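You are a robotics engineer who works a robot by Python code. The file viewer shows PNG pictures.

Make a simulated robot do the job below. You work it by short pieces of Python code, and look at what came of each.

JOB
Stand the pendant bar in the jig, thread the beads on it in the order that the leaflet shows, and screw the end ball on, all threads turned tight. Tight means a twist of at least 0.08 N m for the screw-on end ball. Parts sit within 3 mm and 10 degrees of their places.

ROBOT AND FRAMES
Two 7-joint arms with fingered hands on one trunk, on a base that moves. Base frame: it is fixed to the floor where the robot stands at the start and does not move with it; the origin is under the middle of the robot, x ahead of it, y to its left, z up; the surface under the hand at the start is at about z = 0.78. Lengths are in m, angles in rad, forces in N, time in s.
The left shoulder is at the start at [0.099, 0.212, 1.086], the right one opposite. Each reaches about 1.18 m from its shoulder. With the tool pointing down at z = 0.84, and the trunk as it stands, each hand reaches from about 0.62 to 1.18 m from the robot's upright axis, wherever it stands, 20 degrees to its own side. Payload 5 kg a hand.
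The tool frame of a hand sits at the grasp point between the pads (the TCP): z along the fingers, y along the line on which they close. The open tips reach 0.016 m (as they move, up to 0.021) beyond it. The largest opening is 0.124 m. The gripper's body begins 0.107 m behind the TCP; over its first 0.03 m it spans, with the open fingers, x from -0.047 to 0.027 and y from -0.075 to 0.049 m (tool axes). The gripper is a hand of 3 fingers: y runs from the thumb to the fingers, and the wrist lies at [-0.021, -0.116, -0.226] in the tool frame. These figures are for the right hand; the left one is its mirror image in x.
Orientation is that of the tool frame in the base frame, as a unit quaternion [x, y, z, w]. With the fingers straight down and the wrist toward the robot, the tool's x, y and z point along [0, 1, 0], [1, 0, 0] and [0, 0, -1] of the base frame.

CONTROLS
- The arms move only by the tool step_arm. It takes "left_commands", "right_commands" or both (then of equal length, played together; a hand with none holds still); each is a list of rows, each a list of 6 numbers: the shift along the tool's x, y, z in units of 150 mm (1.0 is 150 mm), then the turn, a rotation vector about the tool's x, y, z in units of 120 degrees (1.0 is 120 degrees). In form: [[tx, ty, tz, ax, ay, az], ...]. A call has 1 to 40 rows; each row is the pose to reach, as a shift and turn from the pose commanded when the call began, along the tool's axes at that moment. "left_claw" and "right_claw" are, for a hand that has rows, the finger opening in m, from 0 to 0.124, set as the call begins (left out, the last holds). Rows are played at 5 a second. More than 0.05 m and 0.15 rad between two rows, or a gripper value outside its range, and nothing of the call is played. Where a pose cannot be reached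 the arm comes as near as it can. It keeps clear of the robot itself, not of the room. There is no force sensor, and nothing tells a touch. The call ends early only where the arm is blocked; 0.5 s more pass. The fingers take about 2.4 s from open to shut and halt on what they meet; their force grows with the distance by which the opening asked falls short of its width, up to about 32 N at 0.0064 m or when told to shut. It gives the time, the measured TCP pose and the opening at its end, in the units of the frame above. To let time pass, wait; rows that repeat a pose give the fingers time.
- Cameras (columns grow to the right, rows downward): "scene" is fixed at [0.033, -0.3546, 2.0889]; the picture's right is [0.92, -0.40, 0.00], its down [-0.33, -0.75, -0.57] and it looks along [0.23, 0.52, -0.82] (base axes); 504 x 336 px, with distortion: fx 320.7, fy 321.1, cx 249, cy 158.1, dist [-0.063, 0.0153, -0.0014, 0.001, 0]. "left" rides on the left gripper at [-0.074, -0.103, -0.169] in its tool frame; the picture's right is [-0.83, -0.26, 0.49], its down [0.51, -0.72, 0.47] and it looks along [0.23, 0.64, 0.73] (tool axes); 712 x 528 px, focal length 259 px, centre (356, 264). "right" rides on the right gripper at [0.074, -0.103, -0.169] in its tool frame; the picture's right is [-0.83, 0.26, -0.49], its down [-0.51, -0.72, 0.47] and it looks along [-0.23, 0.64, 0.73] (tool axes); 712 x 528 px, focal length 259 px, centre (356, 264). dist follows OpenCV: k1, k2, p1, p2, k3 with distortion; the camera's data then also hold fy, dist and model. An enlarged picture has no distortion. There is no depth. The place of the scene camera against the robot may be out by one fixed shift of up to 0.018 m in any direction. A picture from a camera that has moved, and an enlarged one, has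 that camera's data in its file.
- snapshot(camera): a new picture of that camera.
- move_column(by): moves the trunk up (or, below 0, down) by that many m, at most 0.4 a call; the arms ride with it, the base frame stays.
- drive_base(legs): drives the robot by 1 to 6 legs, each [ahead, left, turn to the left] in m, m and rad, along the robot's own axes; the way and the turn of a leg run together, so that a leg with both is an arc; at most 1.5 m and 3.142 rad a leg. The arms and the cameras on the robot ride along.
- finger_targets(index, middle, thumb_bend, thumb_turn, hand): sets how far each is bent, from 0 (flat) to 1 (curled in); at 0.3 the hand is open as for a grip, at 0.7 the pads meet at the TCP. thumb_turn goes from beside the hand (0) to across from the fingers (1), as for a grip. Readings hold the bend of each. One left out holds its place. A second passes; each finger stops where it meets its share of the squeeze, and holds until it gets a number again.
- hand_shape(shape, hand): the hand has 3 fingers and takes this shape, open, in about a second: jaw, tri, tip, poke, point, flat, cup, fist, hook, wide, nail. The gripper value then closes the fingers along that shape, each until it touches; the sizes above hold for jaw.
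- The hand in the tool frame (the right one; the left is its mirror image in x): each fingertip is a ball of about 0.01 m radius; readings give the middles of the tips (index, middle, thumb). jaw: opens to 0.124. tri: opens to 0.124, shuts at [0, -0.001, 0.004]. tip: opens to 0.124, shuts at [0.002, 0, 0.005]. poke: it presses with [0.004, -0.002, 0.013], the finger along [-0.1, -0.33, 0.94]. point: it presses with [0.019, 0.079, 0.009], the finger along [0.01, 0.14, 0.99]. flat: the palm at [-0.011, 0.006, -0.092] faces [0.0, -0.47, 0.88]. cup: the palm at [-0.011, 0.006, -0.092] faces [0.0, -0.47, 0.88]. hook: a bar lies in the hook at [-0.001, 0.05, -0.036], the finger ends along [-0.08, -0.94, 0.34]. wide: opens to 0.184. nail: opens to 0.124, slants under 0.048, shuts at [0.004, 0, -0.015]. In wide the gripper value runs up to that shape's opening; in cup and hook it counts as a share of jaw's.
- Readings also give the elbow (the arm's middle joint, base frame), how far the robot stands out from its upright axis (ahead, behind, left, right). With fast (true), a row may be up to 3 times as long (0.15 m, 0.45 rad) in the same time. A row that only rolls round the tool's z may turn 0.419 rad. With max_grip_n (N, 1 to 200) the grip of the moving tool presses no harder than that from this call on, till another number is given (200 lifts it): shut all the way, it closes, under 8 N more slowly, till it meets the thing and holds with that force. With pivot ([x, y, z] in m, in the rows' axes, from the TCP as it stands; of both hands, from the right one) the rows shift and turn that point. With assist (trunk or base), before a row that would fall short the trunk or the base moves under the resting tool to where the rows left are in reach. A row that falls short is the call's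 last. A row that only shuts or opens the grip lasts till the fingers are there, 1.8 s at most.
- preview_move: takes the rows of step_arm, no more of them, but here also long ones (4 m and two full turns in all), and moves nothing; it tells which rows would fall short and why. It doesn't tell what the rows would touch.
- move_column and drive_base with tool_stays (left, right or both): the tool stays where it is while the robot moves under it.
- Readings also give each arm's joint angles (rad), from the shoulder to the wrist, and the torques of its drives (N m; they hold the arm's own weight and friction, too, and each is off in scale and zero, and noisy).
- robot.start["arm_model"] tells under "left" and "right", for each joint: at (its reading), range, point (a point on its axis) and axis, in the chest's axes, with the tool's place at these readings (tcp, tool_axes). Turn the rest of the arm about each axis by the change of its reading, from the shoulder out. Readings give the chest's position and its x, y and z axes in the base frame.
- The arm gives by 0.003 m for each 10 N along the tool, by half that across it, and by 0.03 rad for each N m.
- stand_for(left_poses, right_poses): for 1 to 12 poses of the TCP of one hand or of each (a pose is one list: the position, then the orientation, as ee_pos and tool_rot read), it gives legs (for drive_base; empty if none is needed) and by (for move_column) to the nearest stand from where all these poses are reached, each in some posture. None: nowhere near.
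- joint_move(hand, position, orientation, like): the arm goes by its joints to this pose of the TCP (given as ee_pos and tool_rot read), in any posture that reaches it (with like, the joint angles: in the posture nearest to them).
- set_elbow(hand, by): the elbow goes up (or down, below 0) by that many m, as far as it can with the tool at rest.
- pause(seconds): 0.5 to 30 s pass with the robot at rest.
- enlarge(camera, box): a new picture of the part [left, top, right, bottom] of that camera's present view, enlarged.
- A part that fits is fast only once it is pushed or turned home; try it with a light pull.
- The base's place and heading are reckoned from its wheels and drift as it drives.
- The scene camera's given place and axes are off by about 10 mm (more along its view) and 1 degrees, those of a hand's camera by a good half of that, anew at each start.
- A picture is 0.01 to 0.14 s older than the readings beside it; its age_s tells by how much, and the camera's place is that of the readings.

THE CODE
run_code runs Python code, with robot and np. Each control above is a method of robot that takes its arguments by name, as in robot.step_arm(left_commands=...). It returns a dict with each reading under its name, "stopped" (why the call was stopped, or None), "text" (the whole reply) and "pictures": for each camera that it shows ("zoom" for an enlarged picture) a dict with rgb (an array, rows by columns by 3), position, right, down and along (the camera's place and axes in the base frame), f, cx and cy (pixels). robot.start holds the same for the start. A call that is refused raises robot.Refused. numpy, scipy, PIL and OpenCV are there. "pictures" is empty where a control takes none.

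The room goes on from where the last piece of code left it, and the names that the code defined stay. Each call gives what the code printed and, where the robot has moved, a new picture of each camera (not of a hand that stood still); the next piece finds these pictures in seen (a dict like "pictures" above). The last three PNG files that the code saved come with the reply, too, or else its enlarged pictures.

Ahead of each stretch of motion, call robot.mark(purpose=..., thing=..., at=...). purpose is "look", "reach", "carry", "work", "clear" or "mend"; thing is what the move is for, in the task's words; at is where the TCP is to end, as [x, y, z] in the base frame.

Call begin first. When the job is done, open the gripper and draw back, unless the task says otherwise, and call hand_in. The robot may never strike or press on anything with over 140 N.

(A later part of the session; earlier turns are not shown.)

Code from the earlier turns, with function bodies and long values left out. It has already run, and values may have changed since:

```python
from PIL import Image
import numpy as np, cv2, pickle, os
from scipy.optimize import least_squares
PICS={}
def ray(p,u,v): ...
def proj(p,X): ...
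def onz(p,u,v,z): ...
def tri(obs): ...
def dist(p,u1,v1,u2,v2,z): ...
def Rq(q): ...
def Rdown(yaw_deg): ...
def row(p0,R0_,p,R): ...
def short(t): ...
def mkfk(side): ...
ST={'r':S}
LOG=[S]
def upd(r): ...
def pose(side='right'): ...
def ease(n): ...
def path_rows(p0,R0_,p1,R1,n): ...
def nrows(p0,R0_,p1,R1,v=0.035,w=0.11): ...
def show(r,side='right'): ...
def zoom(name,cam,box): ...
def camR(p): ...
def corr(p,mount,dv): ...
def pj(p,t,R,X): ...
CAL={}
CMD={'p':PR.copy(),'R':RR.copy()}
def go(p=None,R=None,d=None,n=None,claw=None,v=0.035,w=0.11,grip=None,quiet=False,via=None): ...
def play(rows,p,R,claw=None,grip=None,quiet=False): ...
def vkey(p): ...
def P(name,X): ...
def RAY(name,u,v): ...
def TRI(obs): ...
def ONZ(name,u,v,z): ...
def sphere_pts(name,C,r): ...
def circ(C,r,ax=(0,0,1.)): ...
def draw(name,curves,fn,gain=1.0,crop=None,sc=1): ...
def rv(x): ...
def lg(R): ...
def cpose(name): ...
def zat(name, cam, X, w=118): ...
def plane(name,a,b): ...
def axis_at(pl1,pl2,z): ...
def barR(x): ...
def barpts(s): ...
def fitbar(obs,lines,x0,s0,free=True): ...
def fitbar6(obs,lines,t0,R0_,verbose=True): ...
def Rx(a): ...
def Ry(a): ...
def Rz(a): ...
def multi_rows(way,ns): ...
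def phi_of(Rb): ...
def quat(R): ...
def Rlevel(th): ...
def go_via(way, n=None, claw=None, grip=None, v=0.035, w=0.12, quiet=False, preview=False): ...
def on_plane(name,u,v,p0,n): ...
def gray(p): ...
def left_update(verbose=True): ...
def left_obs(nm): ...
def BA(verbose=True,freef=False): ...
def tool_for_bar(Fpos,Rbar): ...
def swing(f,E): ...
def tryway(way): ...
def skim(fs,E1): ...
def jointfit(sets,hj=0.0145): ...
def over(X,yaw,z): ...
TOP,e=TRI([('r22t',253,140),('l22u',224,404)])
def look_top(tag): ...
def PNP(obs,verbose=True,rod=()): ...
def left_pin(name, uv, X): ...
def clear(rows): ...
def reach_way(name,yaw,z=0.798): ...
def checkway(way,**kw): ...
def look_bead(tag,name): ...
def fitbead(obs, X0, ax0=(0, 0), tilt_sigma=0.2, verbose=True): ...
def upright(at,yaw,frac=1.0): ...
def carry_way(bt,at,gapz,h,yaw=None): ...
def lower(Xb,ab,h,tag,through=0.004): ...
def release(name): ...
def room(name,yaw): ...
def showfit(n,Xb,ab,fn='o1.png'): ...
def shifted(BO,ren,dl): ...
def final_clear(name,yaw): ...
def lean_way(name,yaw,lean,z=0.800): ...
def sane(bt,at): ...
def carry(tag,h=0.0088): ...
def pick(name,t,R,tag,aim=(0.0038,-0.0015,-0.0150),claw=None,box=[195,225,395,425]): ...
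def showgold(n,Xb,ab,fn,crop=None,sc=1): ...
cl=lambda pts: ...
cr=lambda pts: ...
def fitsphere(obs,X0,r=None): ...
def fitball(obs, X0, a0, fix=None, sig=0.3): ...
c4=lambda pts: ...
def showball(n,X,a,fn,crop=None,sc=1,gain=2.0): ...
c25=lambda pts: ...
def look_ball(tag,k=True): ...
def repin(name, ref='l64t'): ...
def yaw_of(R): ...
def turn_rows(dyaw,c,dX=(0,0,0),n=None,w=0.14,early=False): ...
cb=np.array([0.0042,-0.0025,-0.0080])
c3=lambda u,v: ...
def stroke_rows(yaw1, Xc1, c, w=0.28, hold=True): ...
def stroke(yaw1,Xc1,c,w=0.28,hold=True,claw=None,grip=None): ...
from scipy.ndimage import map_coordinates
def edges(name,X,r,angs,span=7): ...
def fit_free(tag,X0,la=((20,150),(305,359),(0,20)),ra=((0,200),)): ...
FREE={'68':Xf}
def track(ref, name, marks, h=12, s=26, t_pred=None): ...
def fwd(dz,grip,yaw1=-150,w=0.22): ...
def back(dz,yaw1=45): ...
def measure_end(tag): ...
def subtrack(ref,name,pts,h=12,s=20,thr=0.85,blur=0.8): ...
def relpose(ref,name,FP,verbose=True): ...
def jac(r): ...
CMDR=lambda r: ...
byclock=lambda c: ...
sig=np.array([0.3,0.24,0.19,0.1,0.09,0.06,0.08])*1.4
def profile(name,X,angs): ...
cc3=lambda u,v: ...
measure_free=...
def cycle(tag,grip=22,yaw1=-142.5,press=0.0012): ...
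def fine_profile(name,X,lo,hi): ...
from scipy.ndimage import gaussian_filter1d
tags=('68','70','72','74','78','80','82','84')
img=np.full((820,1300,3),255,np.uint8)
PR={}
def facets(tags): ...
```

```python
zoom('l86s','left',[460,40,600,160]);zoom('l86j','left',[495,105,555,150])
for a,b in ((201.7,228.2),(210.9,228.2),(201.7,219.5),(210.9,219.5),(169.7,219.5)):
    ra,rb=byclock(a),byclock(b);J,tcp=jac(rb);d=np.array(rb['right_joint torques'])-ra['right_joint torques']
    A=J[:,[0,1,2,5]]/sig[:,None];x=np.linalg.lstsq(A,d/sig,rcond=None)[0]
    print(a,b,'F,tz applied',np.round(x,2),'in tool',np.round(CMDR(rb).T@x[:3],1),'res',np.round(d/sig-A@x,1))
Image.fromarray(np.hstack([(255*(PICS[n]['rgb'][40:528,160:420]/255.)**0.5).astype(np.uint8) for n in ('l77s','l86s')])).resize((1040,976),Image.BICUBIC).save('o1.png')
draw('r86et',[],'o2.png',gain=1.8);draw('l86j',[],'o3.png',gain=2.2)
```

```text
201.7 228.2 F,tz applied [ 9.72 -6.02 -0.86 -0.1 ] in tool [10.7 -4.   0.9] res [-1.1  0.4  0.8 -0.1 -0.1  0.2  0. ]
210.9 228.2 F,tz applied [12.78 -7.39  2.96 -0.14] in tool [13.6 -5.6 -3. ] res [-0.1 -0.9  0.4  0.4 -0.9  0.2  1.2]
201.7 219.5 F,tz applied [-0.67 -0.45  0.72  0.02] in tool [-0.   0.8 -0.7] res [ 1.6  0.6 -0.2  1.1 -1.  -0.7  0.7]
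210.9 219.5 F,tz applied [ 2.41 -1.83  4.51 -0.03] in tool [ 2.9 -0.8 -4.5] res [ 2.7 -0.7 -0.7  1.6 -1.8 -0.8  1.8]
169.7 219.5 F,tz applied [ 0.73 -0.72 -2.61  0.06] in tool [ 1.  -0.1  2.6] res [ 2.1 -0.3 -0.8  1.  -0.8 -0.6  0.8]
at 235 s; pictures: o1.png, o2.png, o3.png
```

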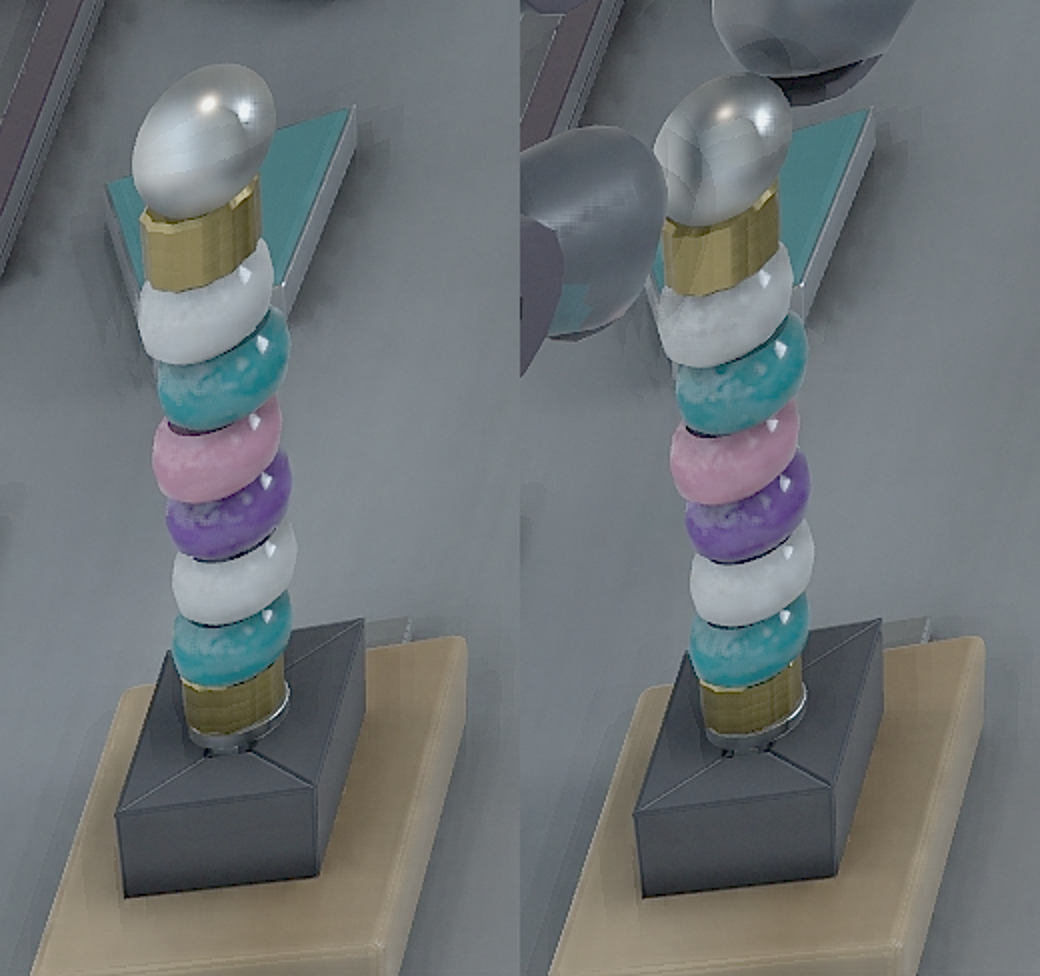

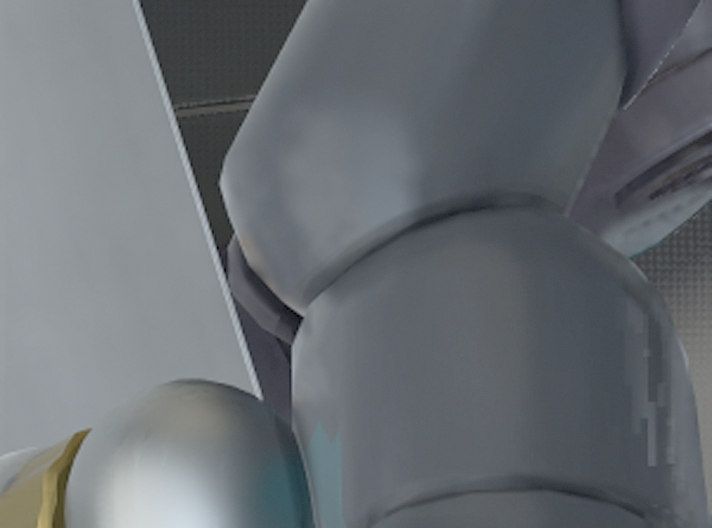

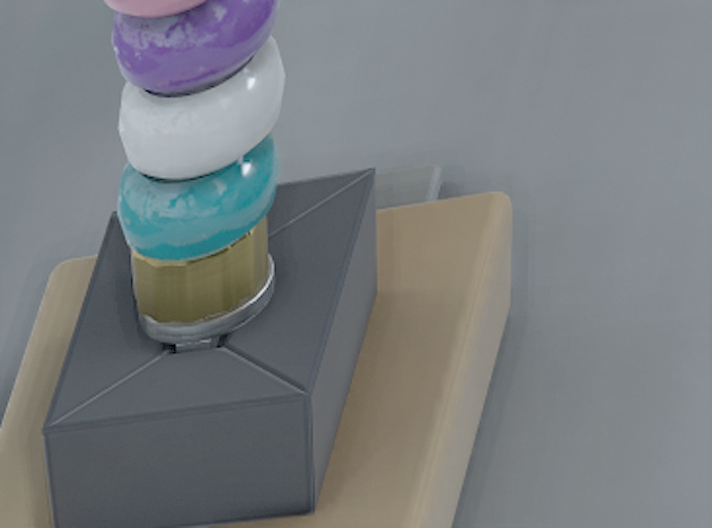

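```python
for r in LOG[-4:]: print(r['clock'],r['left_joint torques'])
for i in range(3):
    z=robot.snapshot(camera='scene');print({k:v for k,v in z.items() if 'torques' in k or k=='clock'})
for i,r in enumerate(LOG[:12]): print(i,r['clock'],r['right_shape'],r['right_finger_gap'],r['right_fingertips'],r['right_bend'])
Image.fromarray(np.vstack([np.hstack([cv2.resize((255*(PICS[n]['rgb']/255.)**0.6).astype(np.uint8),(534,396)) for n in ns]) for ns in (('l2t','l3t','l4t'),('r2t','r3t','r4t'))])).save('o1.png')
```

```text
219.5 [32.84, 12.0, 13.47, 7.58, 0.16, 1.21, 0.48]
223.5 [33.25, 12.05, 13.77, 7.71, 0.17, 1.19, 0.47]
228.2 [33.13, 12.26, 13.7, 7.87, 0.16, 1.21, 0.49]
234.6 [32.51, 12.24, 13.69, 7.84, 0.25, 1.38, 0.43]
{}
{}
{}
0 0.0 jaw 0.1234 [[0.0094, 0.0706, 0.0032], [-0.016, 0.0722, 0.0051], [-0.0004, -0.0723, 0.0022]] [0.3, 0.3, 0.3, 0.97]
1 0.9 tip 0.1191 [[0.001, 0.0668, 0.0044], [-0.0133, -0.0035, -0.0505], [-0.0004, -0.0723, 0.0022]] [0.32, 0.9, 0.3, 0.97]
2 3.4 tip 0.0322 [[0.0006, 0.0269, 0.0047], [-0.013, -0.0035, -0.0569], [-0.0001, -0.0286, 0.0045]] [0.58, 0.93, 0.6, 1.0]
3 5.2 tip 0.0332 [[0.0006, 0.0269, 0.0047], [-0.013, -0.0035, -0.0569], [-0.0001, -0.0286, 0.0045]] [0.58, 0.93, 0.6, 1.0]
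4 6.6 tip 0.0149 [[0.0016, 0.0181, 0.0057], [-0.0127, -0.0044, -0.0558], [-0.0009, -0.0187, 0.0029]] [0.63, 0.93, 0.65, 1.0]
5 7.2 tip 0.0149 [[0.0016, 0.0181, 0.0057], [-0.0127, -0.0044, -0.0558], [-0.0009, -0.0187, 0.0029]] [0.63, 0.93, 0.65, 1.0]
6 8.3 tip 0.0002 [[0.003, 0.0069, 0.0065], [-0.013, -0.0037, -0.0578], [0.0002, -0.012, 0.003]] [0.68, 0.94, 0.69, 1.0]
7 9.9 tip 0.0002 [[0.0045, 0.0063, 0.0048], [-0.0139, -0.0037, -0.0685], [0.0, -0.0124, 0.0043]] [0.68, 1.0, 0.69, 1.0]
8 12.2 tip 0.0002 [[0.0037, 0.0022, 0.0044], [-0.0128, -0.0031, -0.0718], [-0.0004, -0.0109, 0.0028]] [0.7, 1.0, 0.69, 1.0]
9 13.7 nail 0.1112 [[0.0014, 0.0657, 0.0051], [-0.0128, -0.005, -0.0584], [-0.0003, -0.0698, 0.0024]] [0.32, 0.94, 0.34, 0.98]
10 18.7 nail 0.014 [[0.0062, 0.0166, -0.0141], [-0.0132, -0.0031, -0.0565], [0.0028, -0.0182, -0.0161]] [0.73, 0.93, 0.5, 1.0]
11 20.0 nail 0.0141 [[0.0065, 0.0177, -0.0152], [-0.0132, -0.0031, -0.0565], [0.0028, -0.0182, -0.0161]] [0.73, 0.93, 0.5, 1.0]
at 235 s; pictures: o1.png
```

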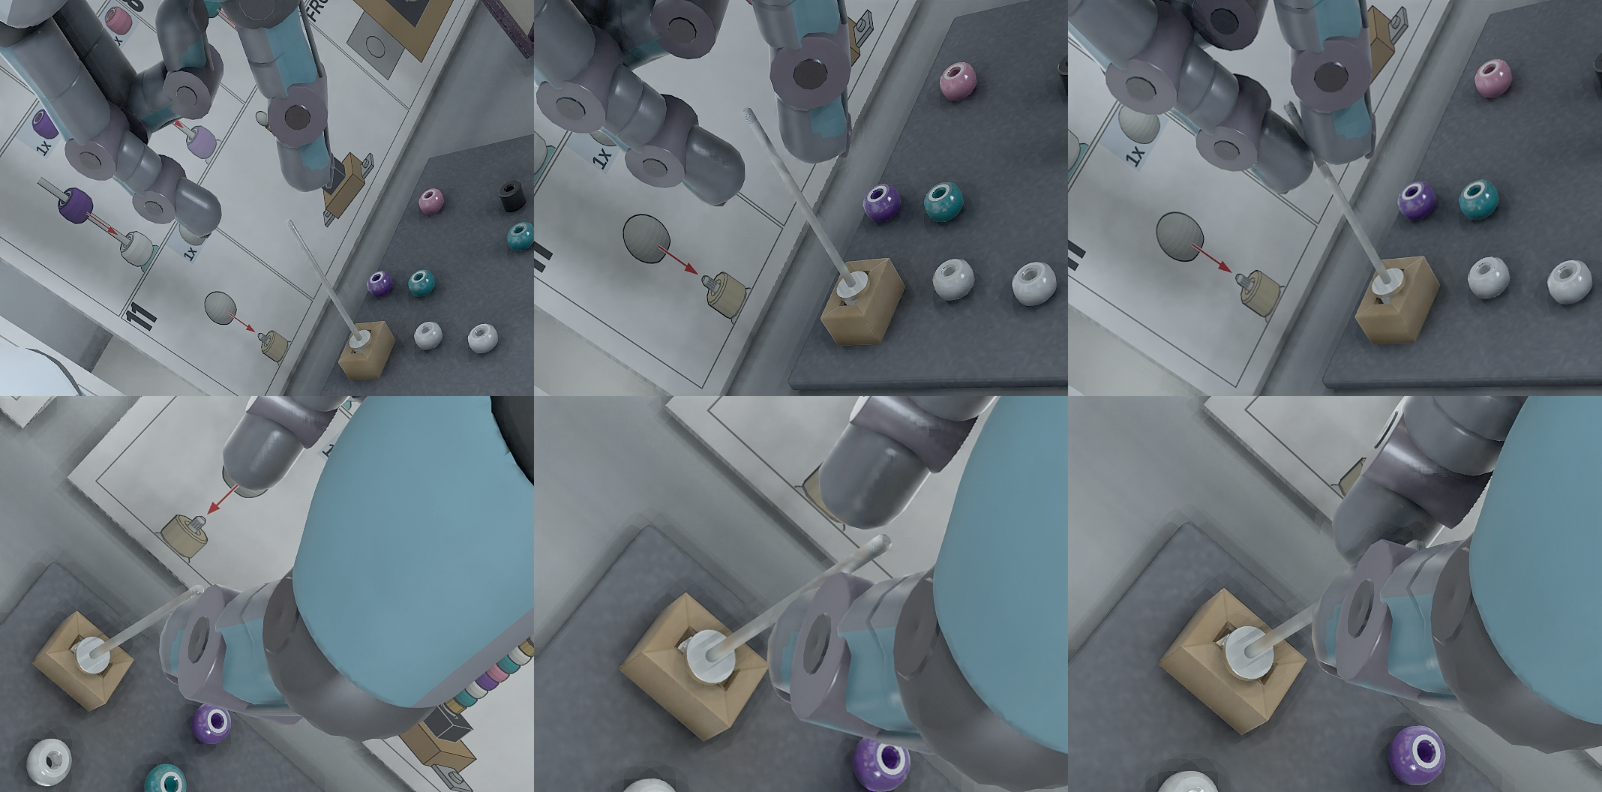

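```python
cj=np.array([-0.0068,-0.0006,0.0058])
t,R=CAL['T'][vkey(PICS['r86k'])];b=R.T@(FREE['86']-t);d=R@(b-cj);print(b,d)
robot.mark(purpose='reach',thing='end ball (three-finger grip to turn it tight)',at=[float(x) for x in CMD['p']+d])
r=upd(robot.hand_shape(shape='jaw',hand='right'));show(r)
go(d=d,n=3,claw=0.028)
left_update(False);zoom('r87k','right',[255,225,395,385]);zoom('r87t','right',[305,275,385,335]);zoom('l87t','left',[475,30,545,82])
```

```text
[ 0.0039 -0.0027 -0.0082] [-0.0092  0.006   0.014 ]
t 235.5 stopped None right pos [0.6195, -0.0336, 0.8804] yaw 44.72 z-axis [ 0.0023  0.0055 -1.    ] gap 0.1176
  tips [[0.008, 0.0702, 0.0044], [-0.016, 0.0644, 0.0043], [0.001, -0.0703, 0.0031]] bend [0.31, 0.35, 0.32, 0.97] q [2.59, 0.826, -2.0, 2.255, -1.92, 0.792, -2.321]
t 236.6 stopped None right pos [0.609, -0.0272, 0.8931] yaw 44.72 z-axis [ 0.0023  0.0055 -1.    ] gap 0.0742
  tips [[0.0088, 0.0465, 0.0048], [-0.0157, 0.0462, 0.0049], [0.0005, -0.047, 0.0039]] bend [0.46, 0.47, 0.45, 0.99] q [2.609, 0.822, -1.981, 2.274, -1.902, 0.813, -2.302]
  cmd [ 0.6086 -0.0265  0.8933] meas-cmd [ 0.0004 -0.0007 -0.0002]
at 237 s; pictures: scene, right, 688_zoom.png, 689_zoom.png, 690_zoom.png
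```

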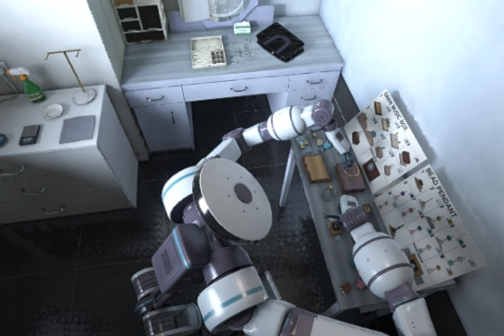

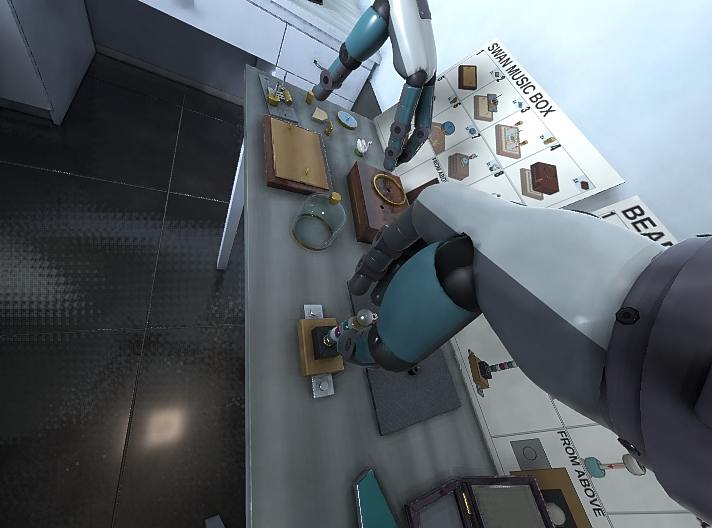

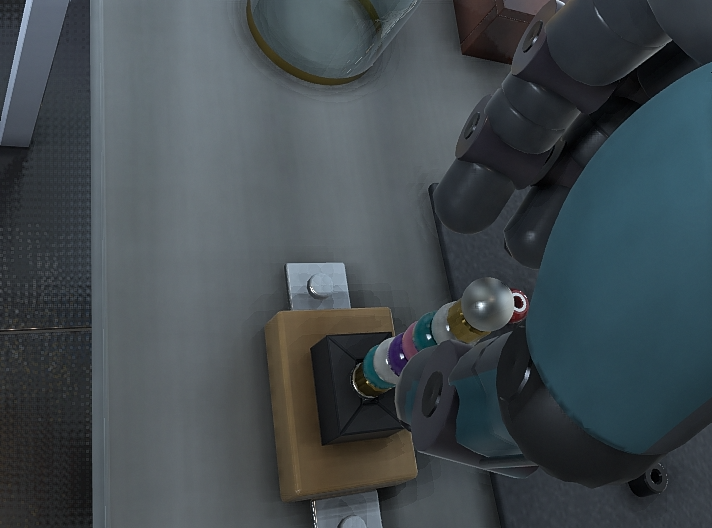

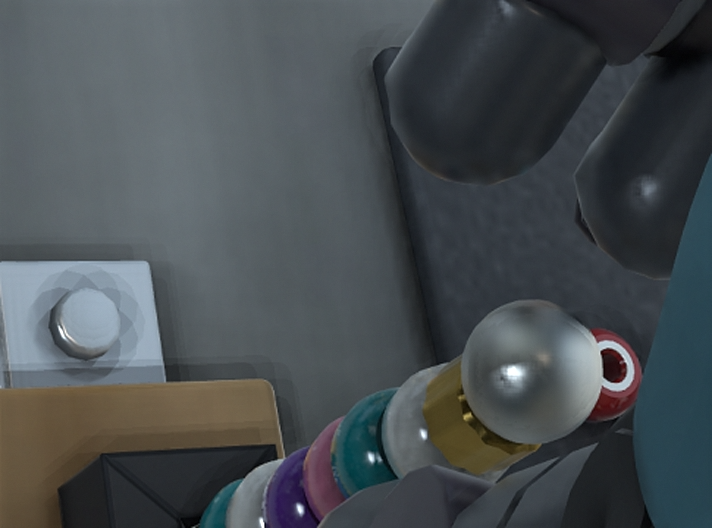

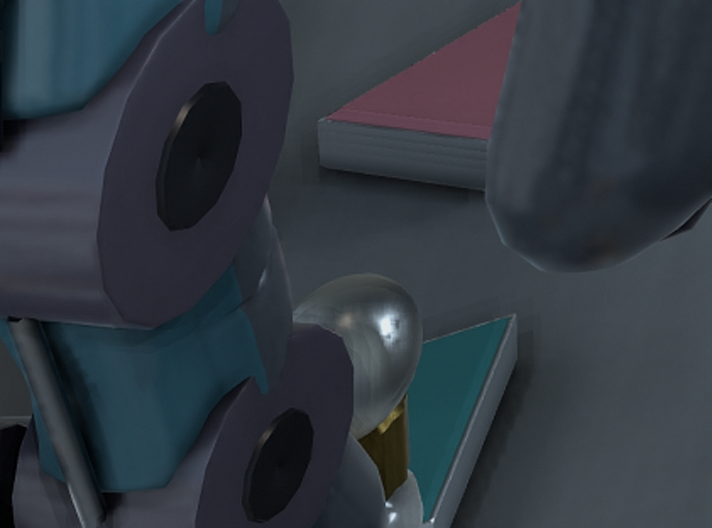

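```python
zoom('r87k','right',[255,225,395,385]);zoom('r87t','right',[343,299,393,336]);zoom('l87t','left',[485,42,535,79])
t,R=PNP({'r87k':{'j1':(328,335),'j4':(339,437),'j2':(392,333),'red':(518,303)}})
draw('r87k',[(CAL['X'][k],(0,255,0)) for k in ['j1','j2','j3','j4','red','black']]+[(sphere_pts('r87k',FREE['86'],0.007),(0,255,0))],'a.png',gain=1.8,crop=[280,150,680,510],sc=2)
print(R.T@(FREE['86']-t))
draw('r87t',[(sphere_pts('r87t',FREE['86'],0.007),(0,255,0))],'o1.png',gain=1.5)
```

```text
pnp ('right', 114) [-0.0008  0.0015  0.0005  0.0008 -0.0004  0.0011] res [-1.2  1.1  0.5 -0.3 -0.5 -0.4  1.1 -0.6] tool-cmd [ 0.0012 -0.0004 -0.0002]
[-0.0067 -0.001   0.0048]
at 237 s; pictures: a.png, o1.png
```

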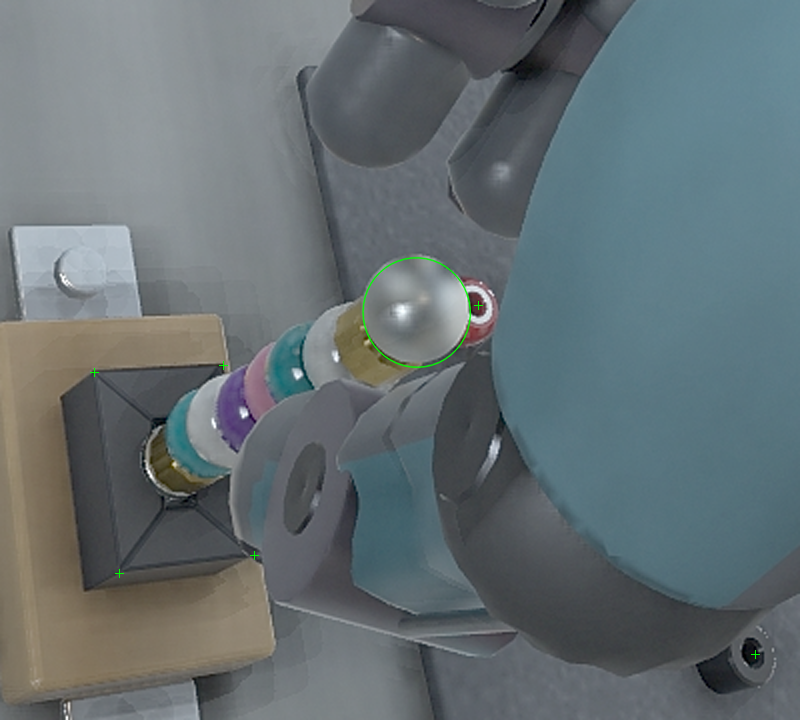

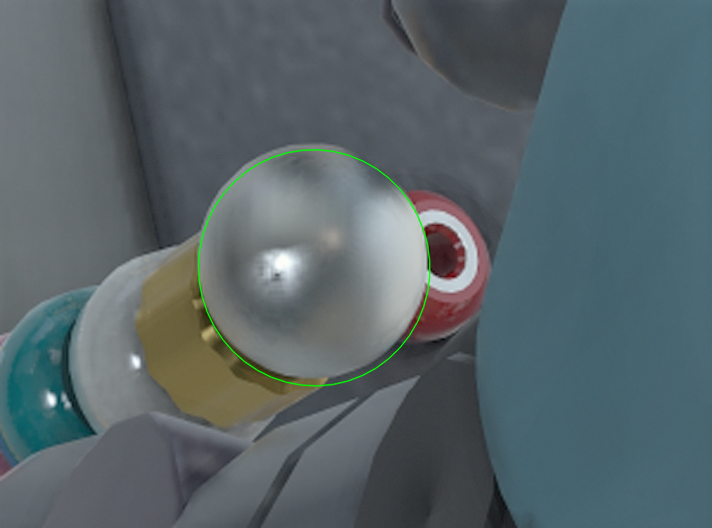

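```python
X87=fit_free('87',FREE['86'],la=((0,100),(305,359)),ra=((40,200),(290,335)))
robot.mark(purpose='work',thing='turn the end ball tight',at=[float(x) for x in CMD['p']+[0,0,0.001]])
p1=CMD['p']+[0,0,0.0010];rw=row(CMD['p'],CMD['R'],p1,CMD['R'])
r=play([rw]*5,p1,CMD['R'],claw=0.0,grip=18);print(r['right_joint torques'])
def look_jaw(tag):
    left_update(False);zoom('r%sk'%tag,'right',[255,225,395,385]);zoom('r%st'%tag,'right',[335,285,400,333]);zoom('l%st'%tag,'left',[485,42,535,79])
look_jaw('88')
```

```text
n 118 med res 0.20 ball-TOP mm [ 0.37  0.15 -0.95]
t 239.6 stopped None right pos [0.6098, -0.0276, 0.8939] yaw 44.97 z-axis [ 0.0049  0.0066 -1.    ] gap 0.0028
  tips [[0.0079, 0.0002, 0.002], [-0.0156, 0.0111, 0.0049], [0.001, -0.0114, 0.0017]] bend [0.72, 0.69, 0.68, 1.0] q [2.609, 0.822, -1.979, 2.274, -1.897, 0.815, -2.306]
  cmd [ 0.6086 -0.0265  0.8943] meas-cmd [ 0.0012 -0.0011 -0.0004]
[31.31, -3.98, 13.94, -3.25, -0.71, -1.27, -0.04]
at 240 s; pictures: scene, right, 697_zoom.png, 698_zoom.png, 699_zoom.png
```

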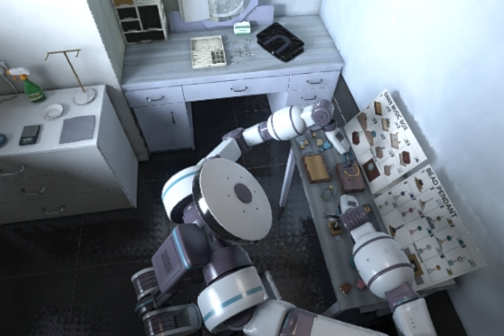

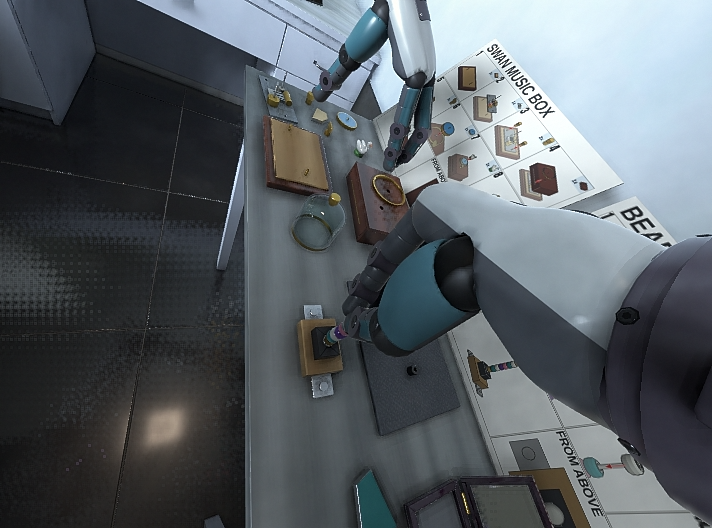

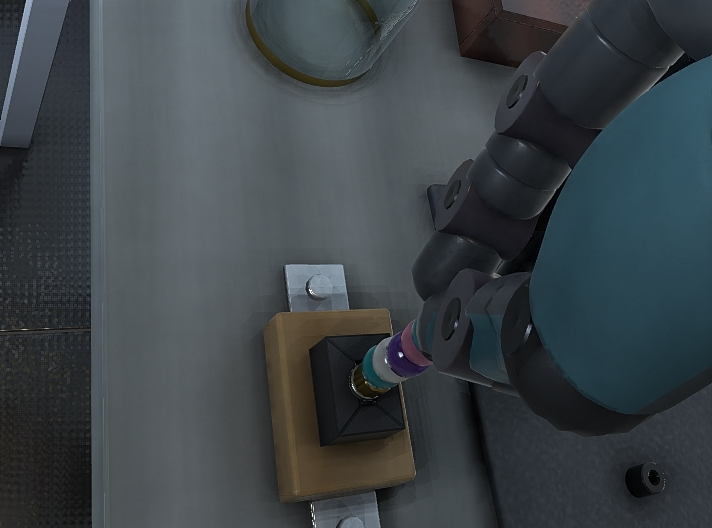

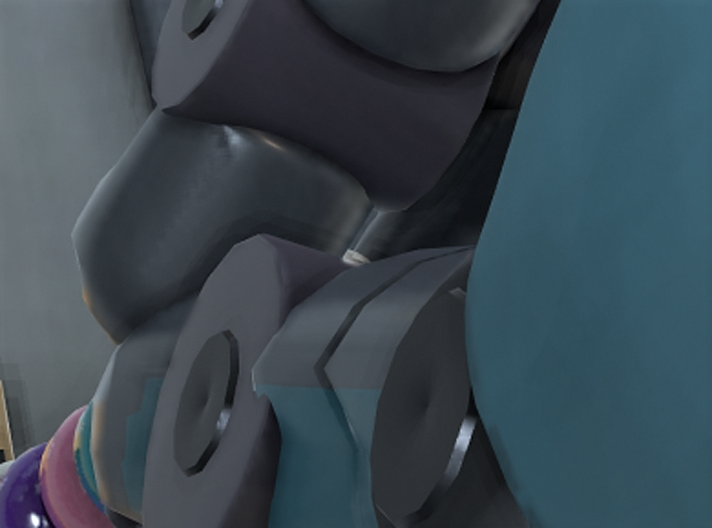

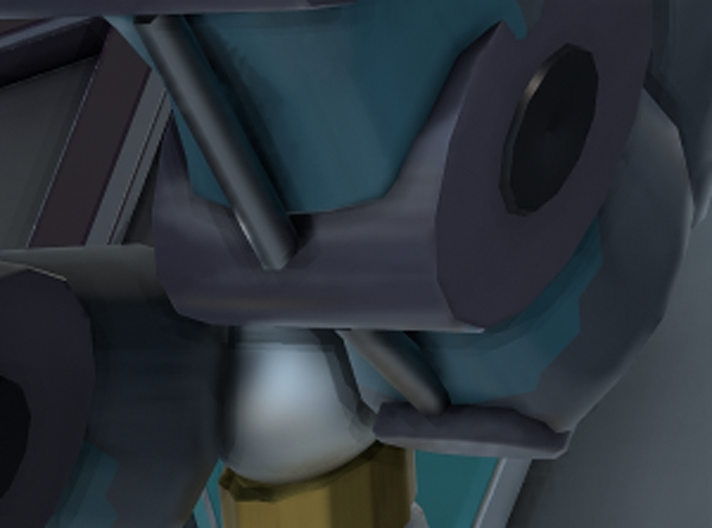

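```python
cj=np.array([-0.0071,-0.0005,0.0058]);XJ=CMD['p']+CMD['R']@cj;print(XJ-TOP)
XJ=TOP+np.array([-0.0005,0.0009,XJ[2]-TOP[2]-0.0003])
robot.mark(purpose='work',thing='turn the end ball tight',at=[float(x) for x in XJ-Rdown(-22.5)@cj])
r=stroke(-22.5,XJ,cj,w=0.14,claw=0.0,grip=32)
look_jaw('89')
```

```text
[-0.0003  0.0002 -0.0008]
t 242.3 stopped None right pos [0.6148, -0.0241, 0.8957] yaw -22.75 z-axis [ 0.0028  0.0067 -1.    ] gap 0.0002
  tips [[0.0075, -0.0058, 0.0013], [-0.0158, 0.0045, 0.0037], [-0.0051, -0.005, 0.001]] bend [0.73, 0.71, 0.71, 1.0] q [2.595, 0.529, -1.909, 2.267, -1.946, 1.585, -1.005]
  rows 11 cmd [ 0.6162 -0.0248  0.894 ] meas-cmd [-0.0014  0.0007  0.0017] torques [34.45, 2.63, 11.45, -6.12, -2.48, 1.31, 0.01]
at 242 s; pictures: scene, right, 704_zoom.png, 705_zoom.png, 706_zoom.png
```

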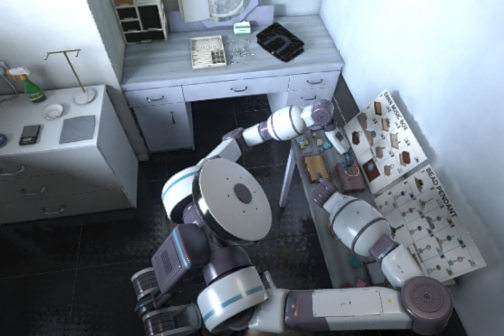

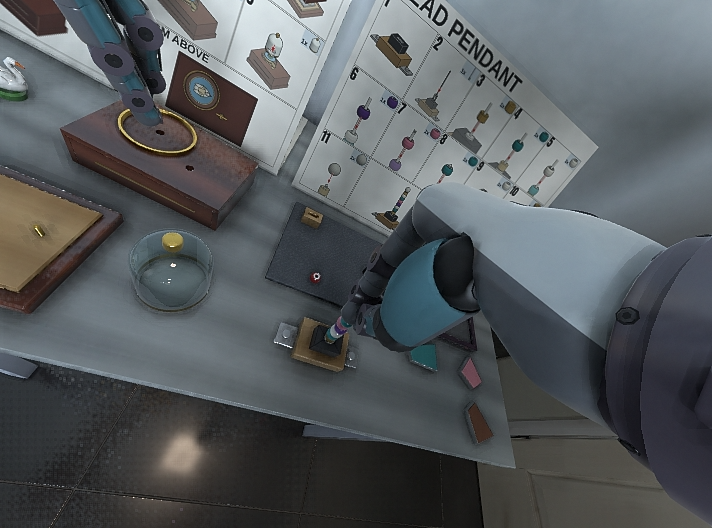

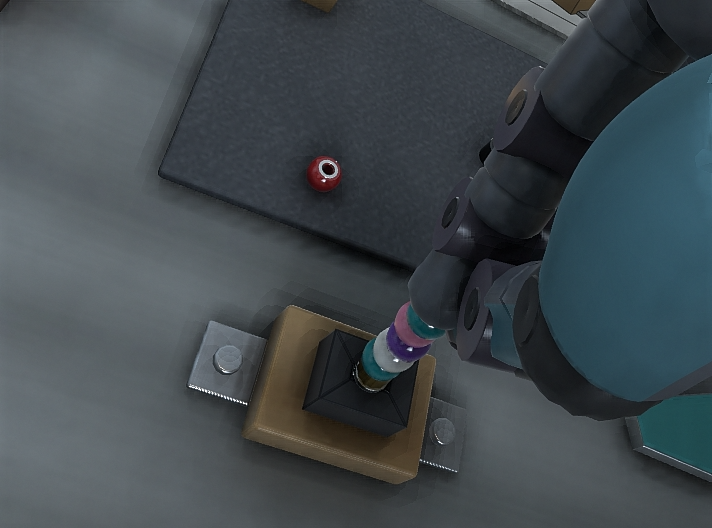

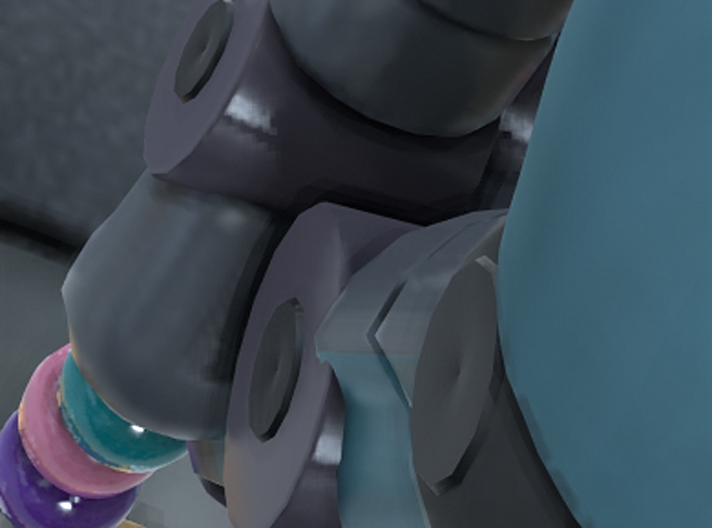

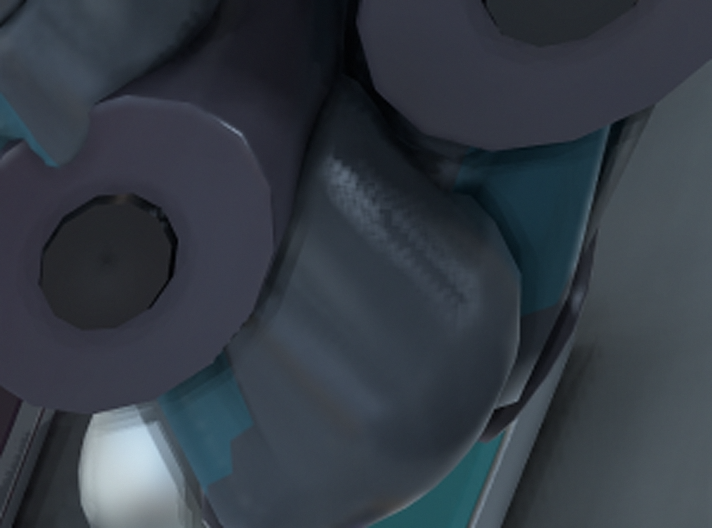

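```python
zoom('l89s','left',[450,30,590,160]);zoom('l89t2','left',[470,50,530,95])
t,R=PNP({'r89k':{'j2':(337,330),'j1':(316,394),'j4':(403,415),'red':(328,169)}})
draw('r89k',[(CAL['X'][k],(0,255,0)) for k in ['j1','j2','j3','j4','red','flange']]+[(np.array([CAL['X']['flange'],TOP]),(255,0,255))],'a.png',gain=1.8,crop=[280,200,580,460],sc=3)
draw('l89s',[(np.array([CAL['X']['flange'],TOP]),(255,0,255))],'o1.png',gain=2.0,crop=[120,0,520,528],sc=2)
draw('l89t2',[(np.array([CAL['X']['flange'],TOP]),(255,0,255))],'o2.png',gain=2.0)
for a,b in ((147.8,242.3),(145.3,242.3)):
    ra,rb=byclock(a),byclock(b);J,tcp=jac(rb);print(ra['right_joint torques'],rb['right_joint torques'])
```

```text
pnp ('right', 116) [-0.0016  0.001   0.003   0.0003  0.0001  0.0007] res [-2.3 -3.5  1.3  1.   1.2  9.2 -0.8 -1.8] tool-cmd [-0.0026  0.0014  0.0044]
[35.78, 1.53, 13.16, -3.13, -0.98, 0.64, -0.02] [34.45, 2.63, 11.45, -6.12, -2.48, 1.31, 0.01]
[32.19, -0.78, 14.59, -1.91, -1.33, -0.82, -0.02] [34.45, 2.63, 11.45, -6.12, -2.48, 1.31, 0.01]
at 242 s; pictures: a.png, o1.png, o2.png
```

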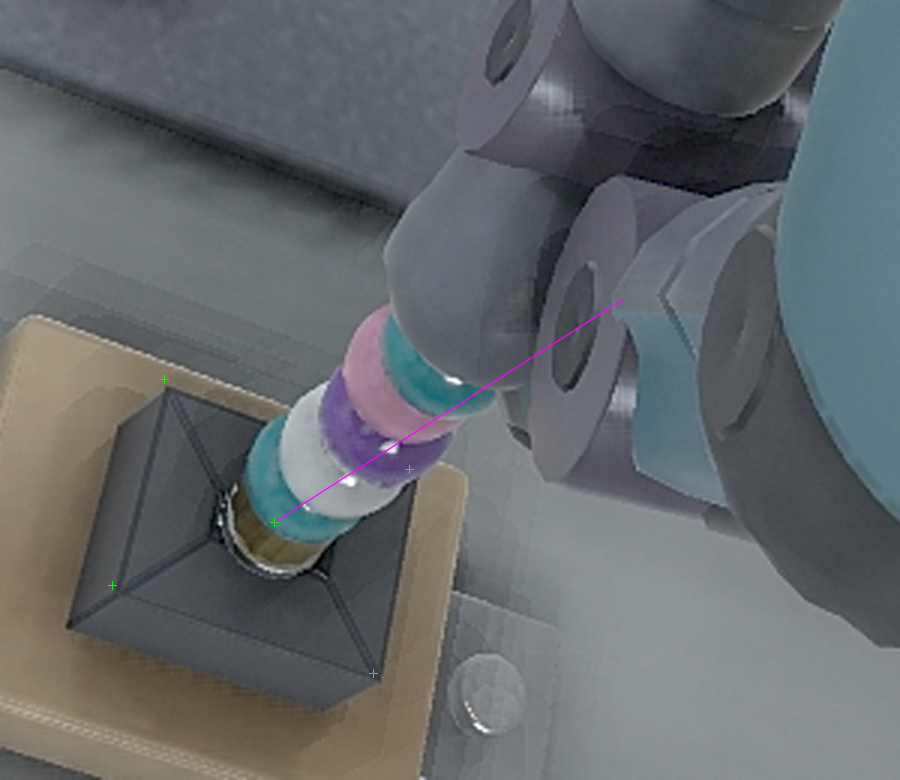

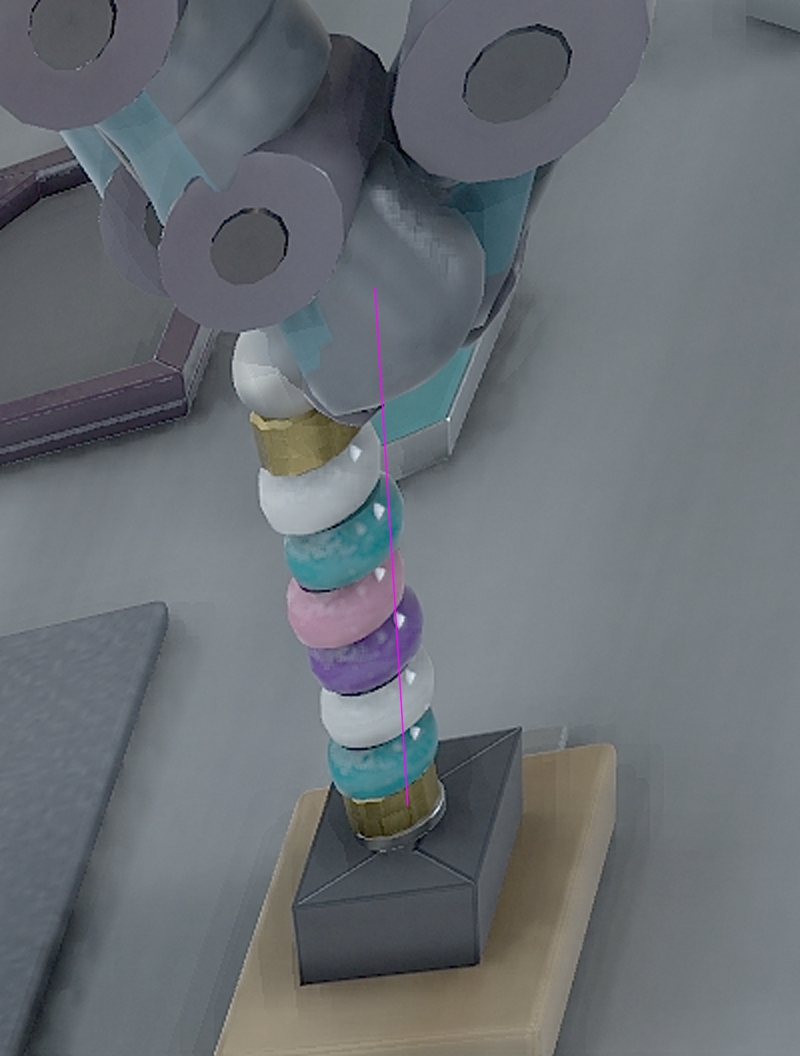

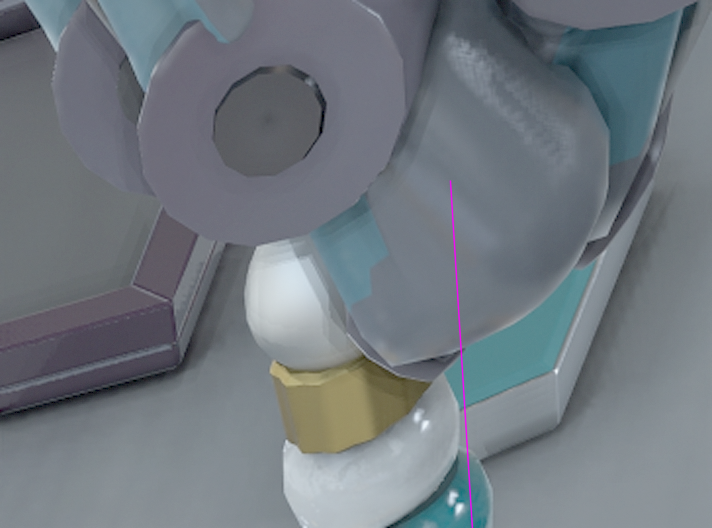

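```python
c3b=lambda u,v:(280+u/3,200+v/3)
t,R=PNP({'r89k':{'j2':c3b(168,386),'j1':c3b(115,594),'j4':c3b(380,681),'red':(328,169)}})
# pink bead centre from both views
Xp_,_=fitsphere([('r89k',[c3b(345,365),c3b(360,325),c3b(360,415),c3b(410,442),c3b(450,432)]),('l89s',[(120+u/2,v/2) for u,v in [(287,605),(295,632),(402,575),(395,605)]])],TOP+[0.004,0.002,-0.035],r=0.0068)
print('pink',Xp_-TOP)
piv=CAL['X']['flange']-[0,0,0.004];Xest=piv+(Xp_-piv)*(TOP[2]-0.001-piv[2])/(Xp_[2]-piv[2]);print('ball from pink',Xest-TOP)
# along the left ray through the ball
for y in (0.0,0.002,0.004,0.006,0.008):
    def res(x):
        C=np.array([x[0],TOP[1]+y,x[1]]);return [(np.linalg.norm(np.cross(C-RAY('l89t2',*q)[0],RAY('l89t2',*q)[1]))-0.007)*1000 for q in [(257,247),(245,290),(250,330),(275,360),(310,372)]]
    s=least_squares(res,[TOP[0]+0.008,TOP[2]-0.001],x_scale=1e-3);C=np.array([s.x[0],TOP[1]+y,s.x[1]]);b=R.T@(C-t)
    print(y,np.round((C-TOP)*1000,1),'tool',np.round(b*1000,1),'dist to tips',[round(np.linalg.norm(b-np.array(q))*1000,1) for q in ST['r']['right_fingertips']])
```

```text
pnp ('right', 116) [-0.0001  0.0005  0.0006  0.0003 -0.0006  0.    ] res [ 0.   0.2  0.2  0.1 -0.4  0.4  0.1 -1.1] tool-cmd [-0.0011  0.0008  0.002 ]
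res [ 0.2  0.9  0.1  0.8  1.3  1.  -0.6 -0.4 -1.4]
pink [ 0.0056  0.0026 -0.0371]
ball from pink [ 0.0106  0.0047 -0.001 ]
0.0 [ 9.   0.  -3.8] tool [-4.7  9.9 10.4] dist to tips [np.float64(21.9), np.float64(14.1), np.float64(17.7)]
0.002 [ 8.9  2.  -2.6] tool [-2.8  9.1  9.3] dist to tips [np.float64(19.9), np.float64(14.9), np.float64(16.6)]
0.004 [ 8.9  4.  -1.5] tool [-1.   8.3  8.2] dist to tips [np.float64(17.9), np.float64(15.9), np.float64(15.7)]
0.006 [ 8.9  6.  -0.4] tool [0.8 7.5 7.1] dist to tips [np.float64(16.0), np.float64(17.2), np.float64(15.1)]
0.008 [8.8 8.  0.8] tool [2.7 6.7 6. ] dist to tips [np.float64(14.2), np.float64(18.7), np.float64(14.9)]
at 242 s; pictures: none, as the robot has not moved
```

```python
p0,R0_=CMD['p'].copy(),CMD['R'].copy()
pts=[p0+np.array(d)/1000 for d in [(-3,-1.5,0.5),(-7,-3.5,1.5),(-10,-4.5,4),(-10,-4.5,11),(-9,-4,18),(-8,-3.5,21)]]
robot.mark(purpose='mend',thing='end ball slipped through the fingers: let the bar straighten',at=[float(x) for x in pts[-1]])
r=play([row(p0,R0_,p,R0_) for p in pts],pts[-1],R0_);print(r['right_joint torques'])
left_update(False);zoom('r90k','right',[255,225,395,385]);zoom('l90t','left',[485,42,535,79]);zoom('l90s','left',[460,40,600,160])
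```

```text
t 244.1 stopped None right pos [0.6091, -0.0277, 0.9154] yaw -22.84 z-axis [ 0.0006  0.0028 -1.    ] gap 0.0002
  tips [[0.0084, -0.0021, 0.002], [-0.0148, 0.0047, 0.0038], [-0.0039, -0.0009, 0.0009]] bend [0.72, 0.71, 0.72, 1.0] q [2.63, 0.545, -1.894, 2.281, -1.906, 1.592, -1.019]
  cmd [ 0.6082 -0.0283  0.915 ] meas-cmd [0.0009 0.0006 0.0004]
[34.6, -0.79, 13.18, -4.25, -1.3, 0.19, 0.03]
at 244 s; pictures: scene, right, 712_zoom.png, 713_zoom.png, 714_zoom.png
```

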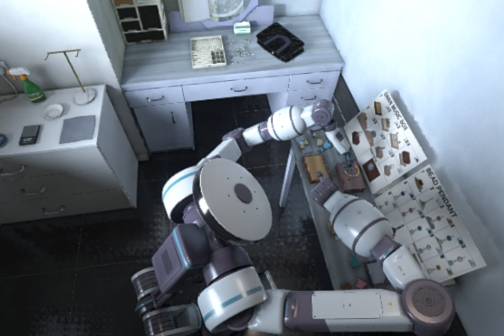

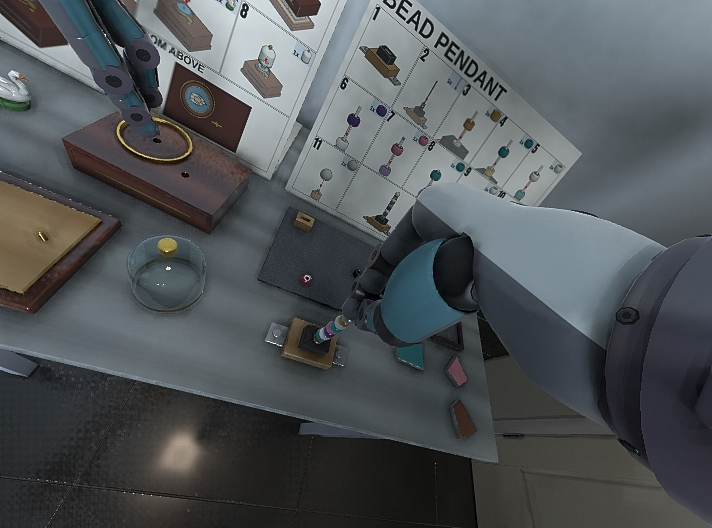

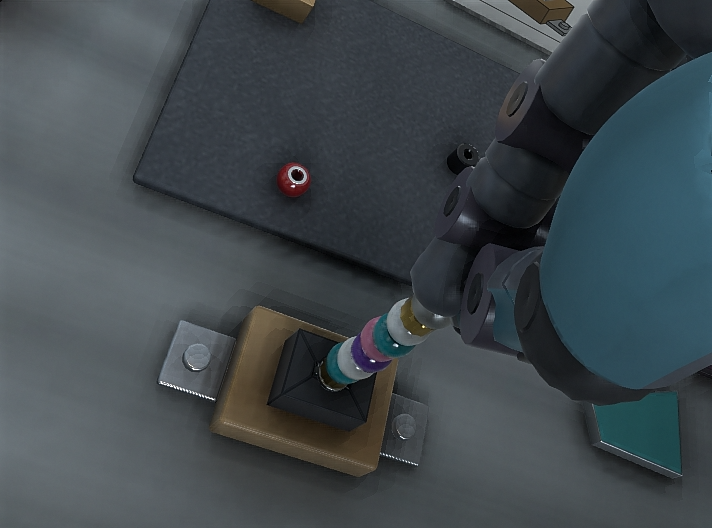

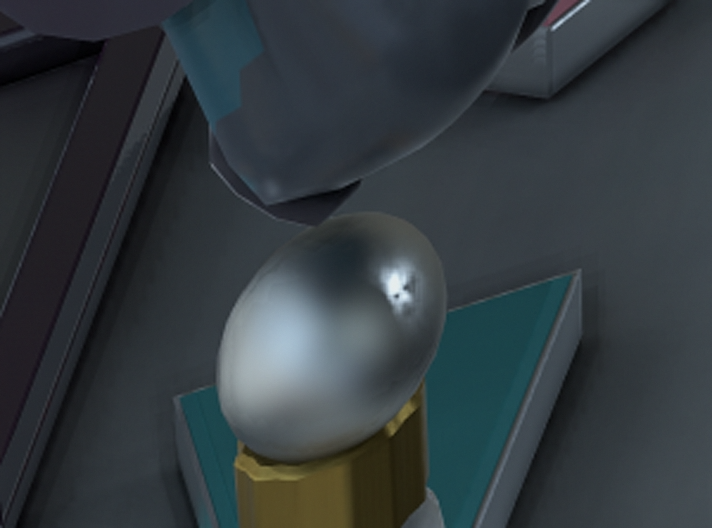

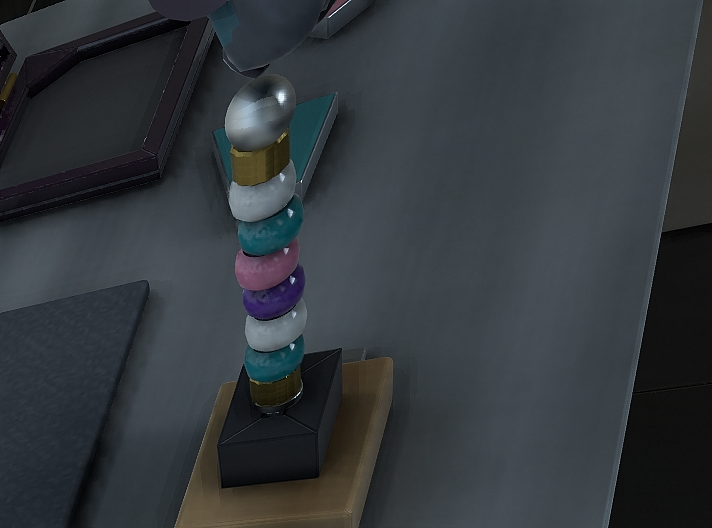

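```python
cj=np.array([-0.0076,-0.0003,0.0050]);R1=Rdown(-22.5)
XJ=TOP+np.array([0.0003-0.0007,-0.0002+0.0006,-0.0010-0.0009]);p1=XJ-R1@cj
robot.mark(purpose='reach',thing='end ball (middle finger and thumb)',at=[float(x) for x in p1])
r=upd(robot.finger_targets(index=0.5,middle=0.6,thumb_bend=0.6,hand='right'));show(r)
go_via([(p1+[0,0,0.014],R1,1.0),(p1,R1,2.0)],grip=20);CMD['yaw']=-22.5
left_update(False);zoom('r91k','right',[255,225,395,385]);zoom('r91t','right',[343,299,393,336]);zoom('l91t','left',[485,42,535,79])
```

```text
t 245.4 stopped None right pos [0.6089, -0.0276, 0.9155] yaw -22.84 z-axis [ 0.0006  0.0028 -1.    ] gap 0.0486
  tips [[0.0084, 0.0354, 0.0055], [-0.0148, 0.0246, 0.0053], [-0.0021, -0.0256, 0.0036]] bend [0.53, 0.6, 0.6, 1.0] q [2.63, 0.543, -1.894, 2.281, -1.906, 1.592, -1.019]
t 246.6 stopped None right pos [0.6177, -0.0252, 0.8927] yaw -22.84 z-axis [ 0.0006  0.0028 -1.    ] gap 0.0527
  tips [[0.0091, 0.0413, 0.0042], [-0.0148, 0.0246, 0.0053], [-0.0021, -0.0256, 0.0036]] bend [0.5, 0.6, 0.6, 1.0] q [2.594, 0.529, -1.915, 2.264, -1.95, 1.581, -1.007]
  cmd [ 0.6163 -0.0248  0.8925] meas-cmd [ 0.0014 -0.0004  0.0002]
at 247 s; pictures: scene, right, 719_zoom.png, 720_zoom.png, 721_zoom.png
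```

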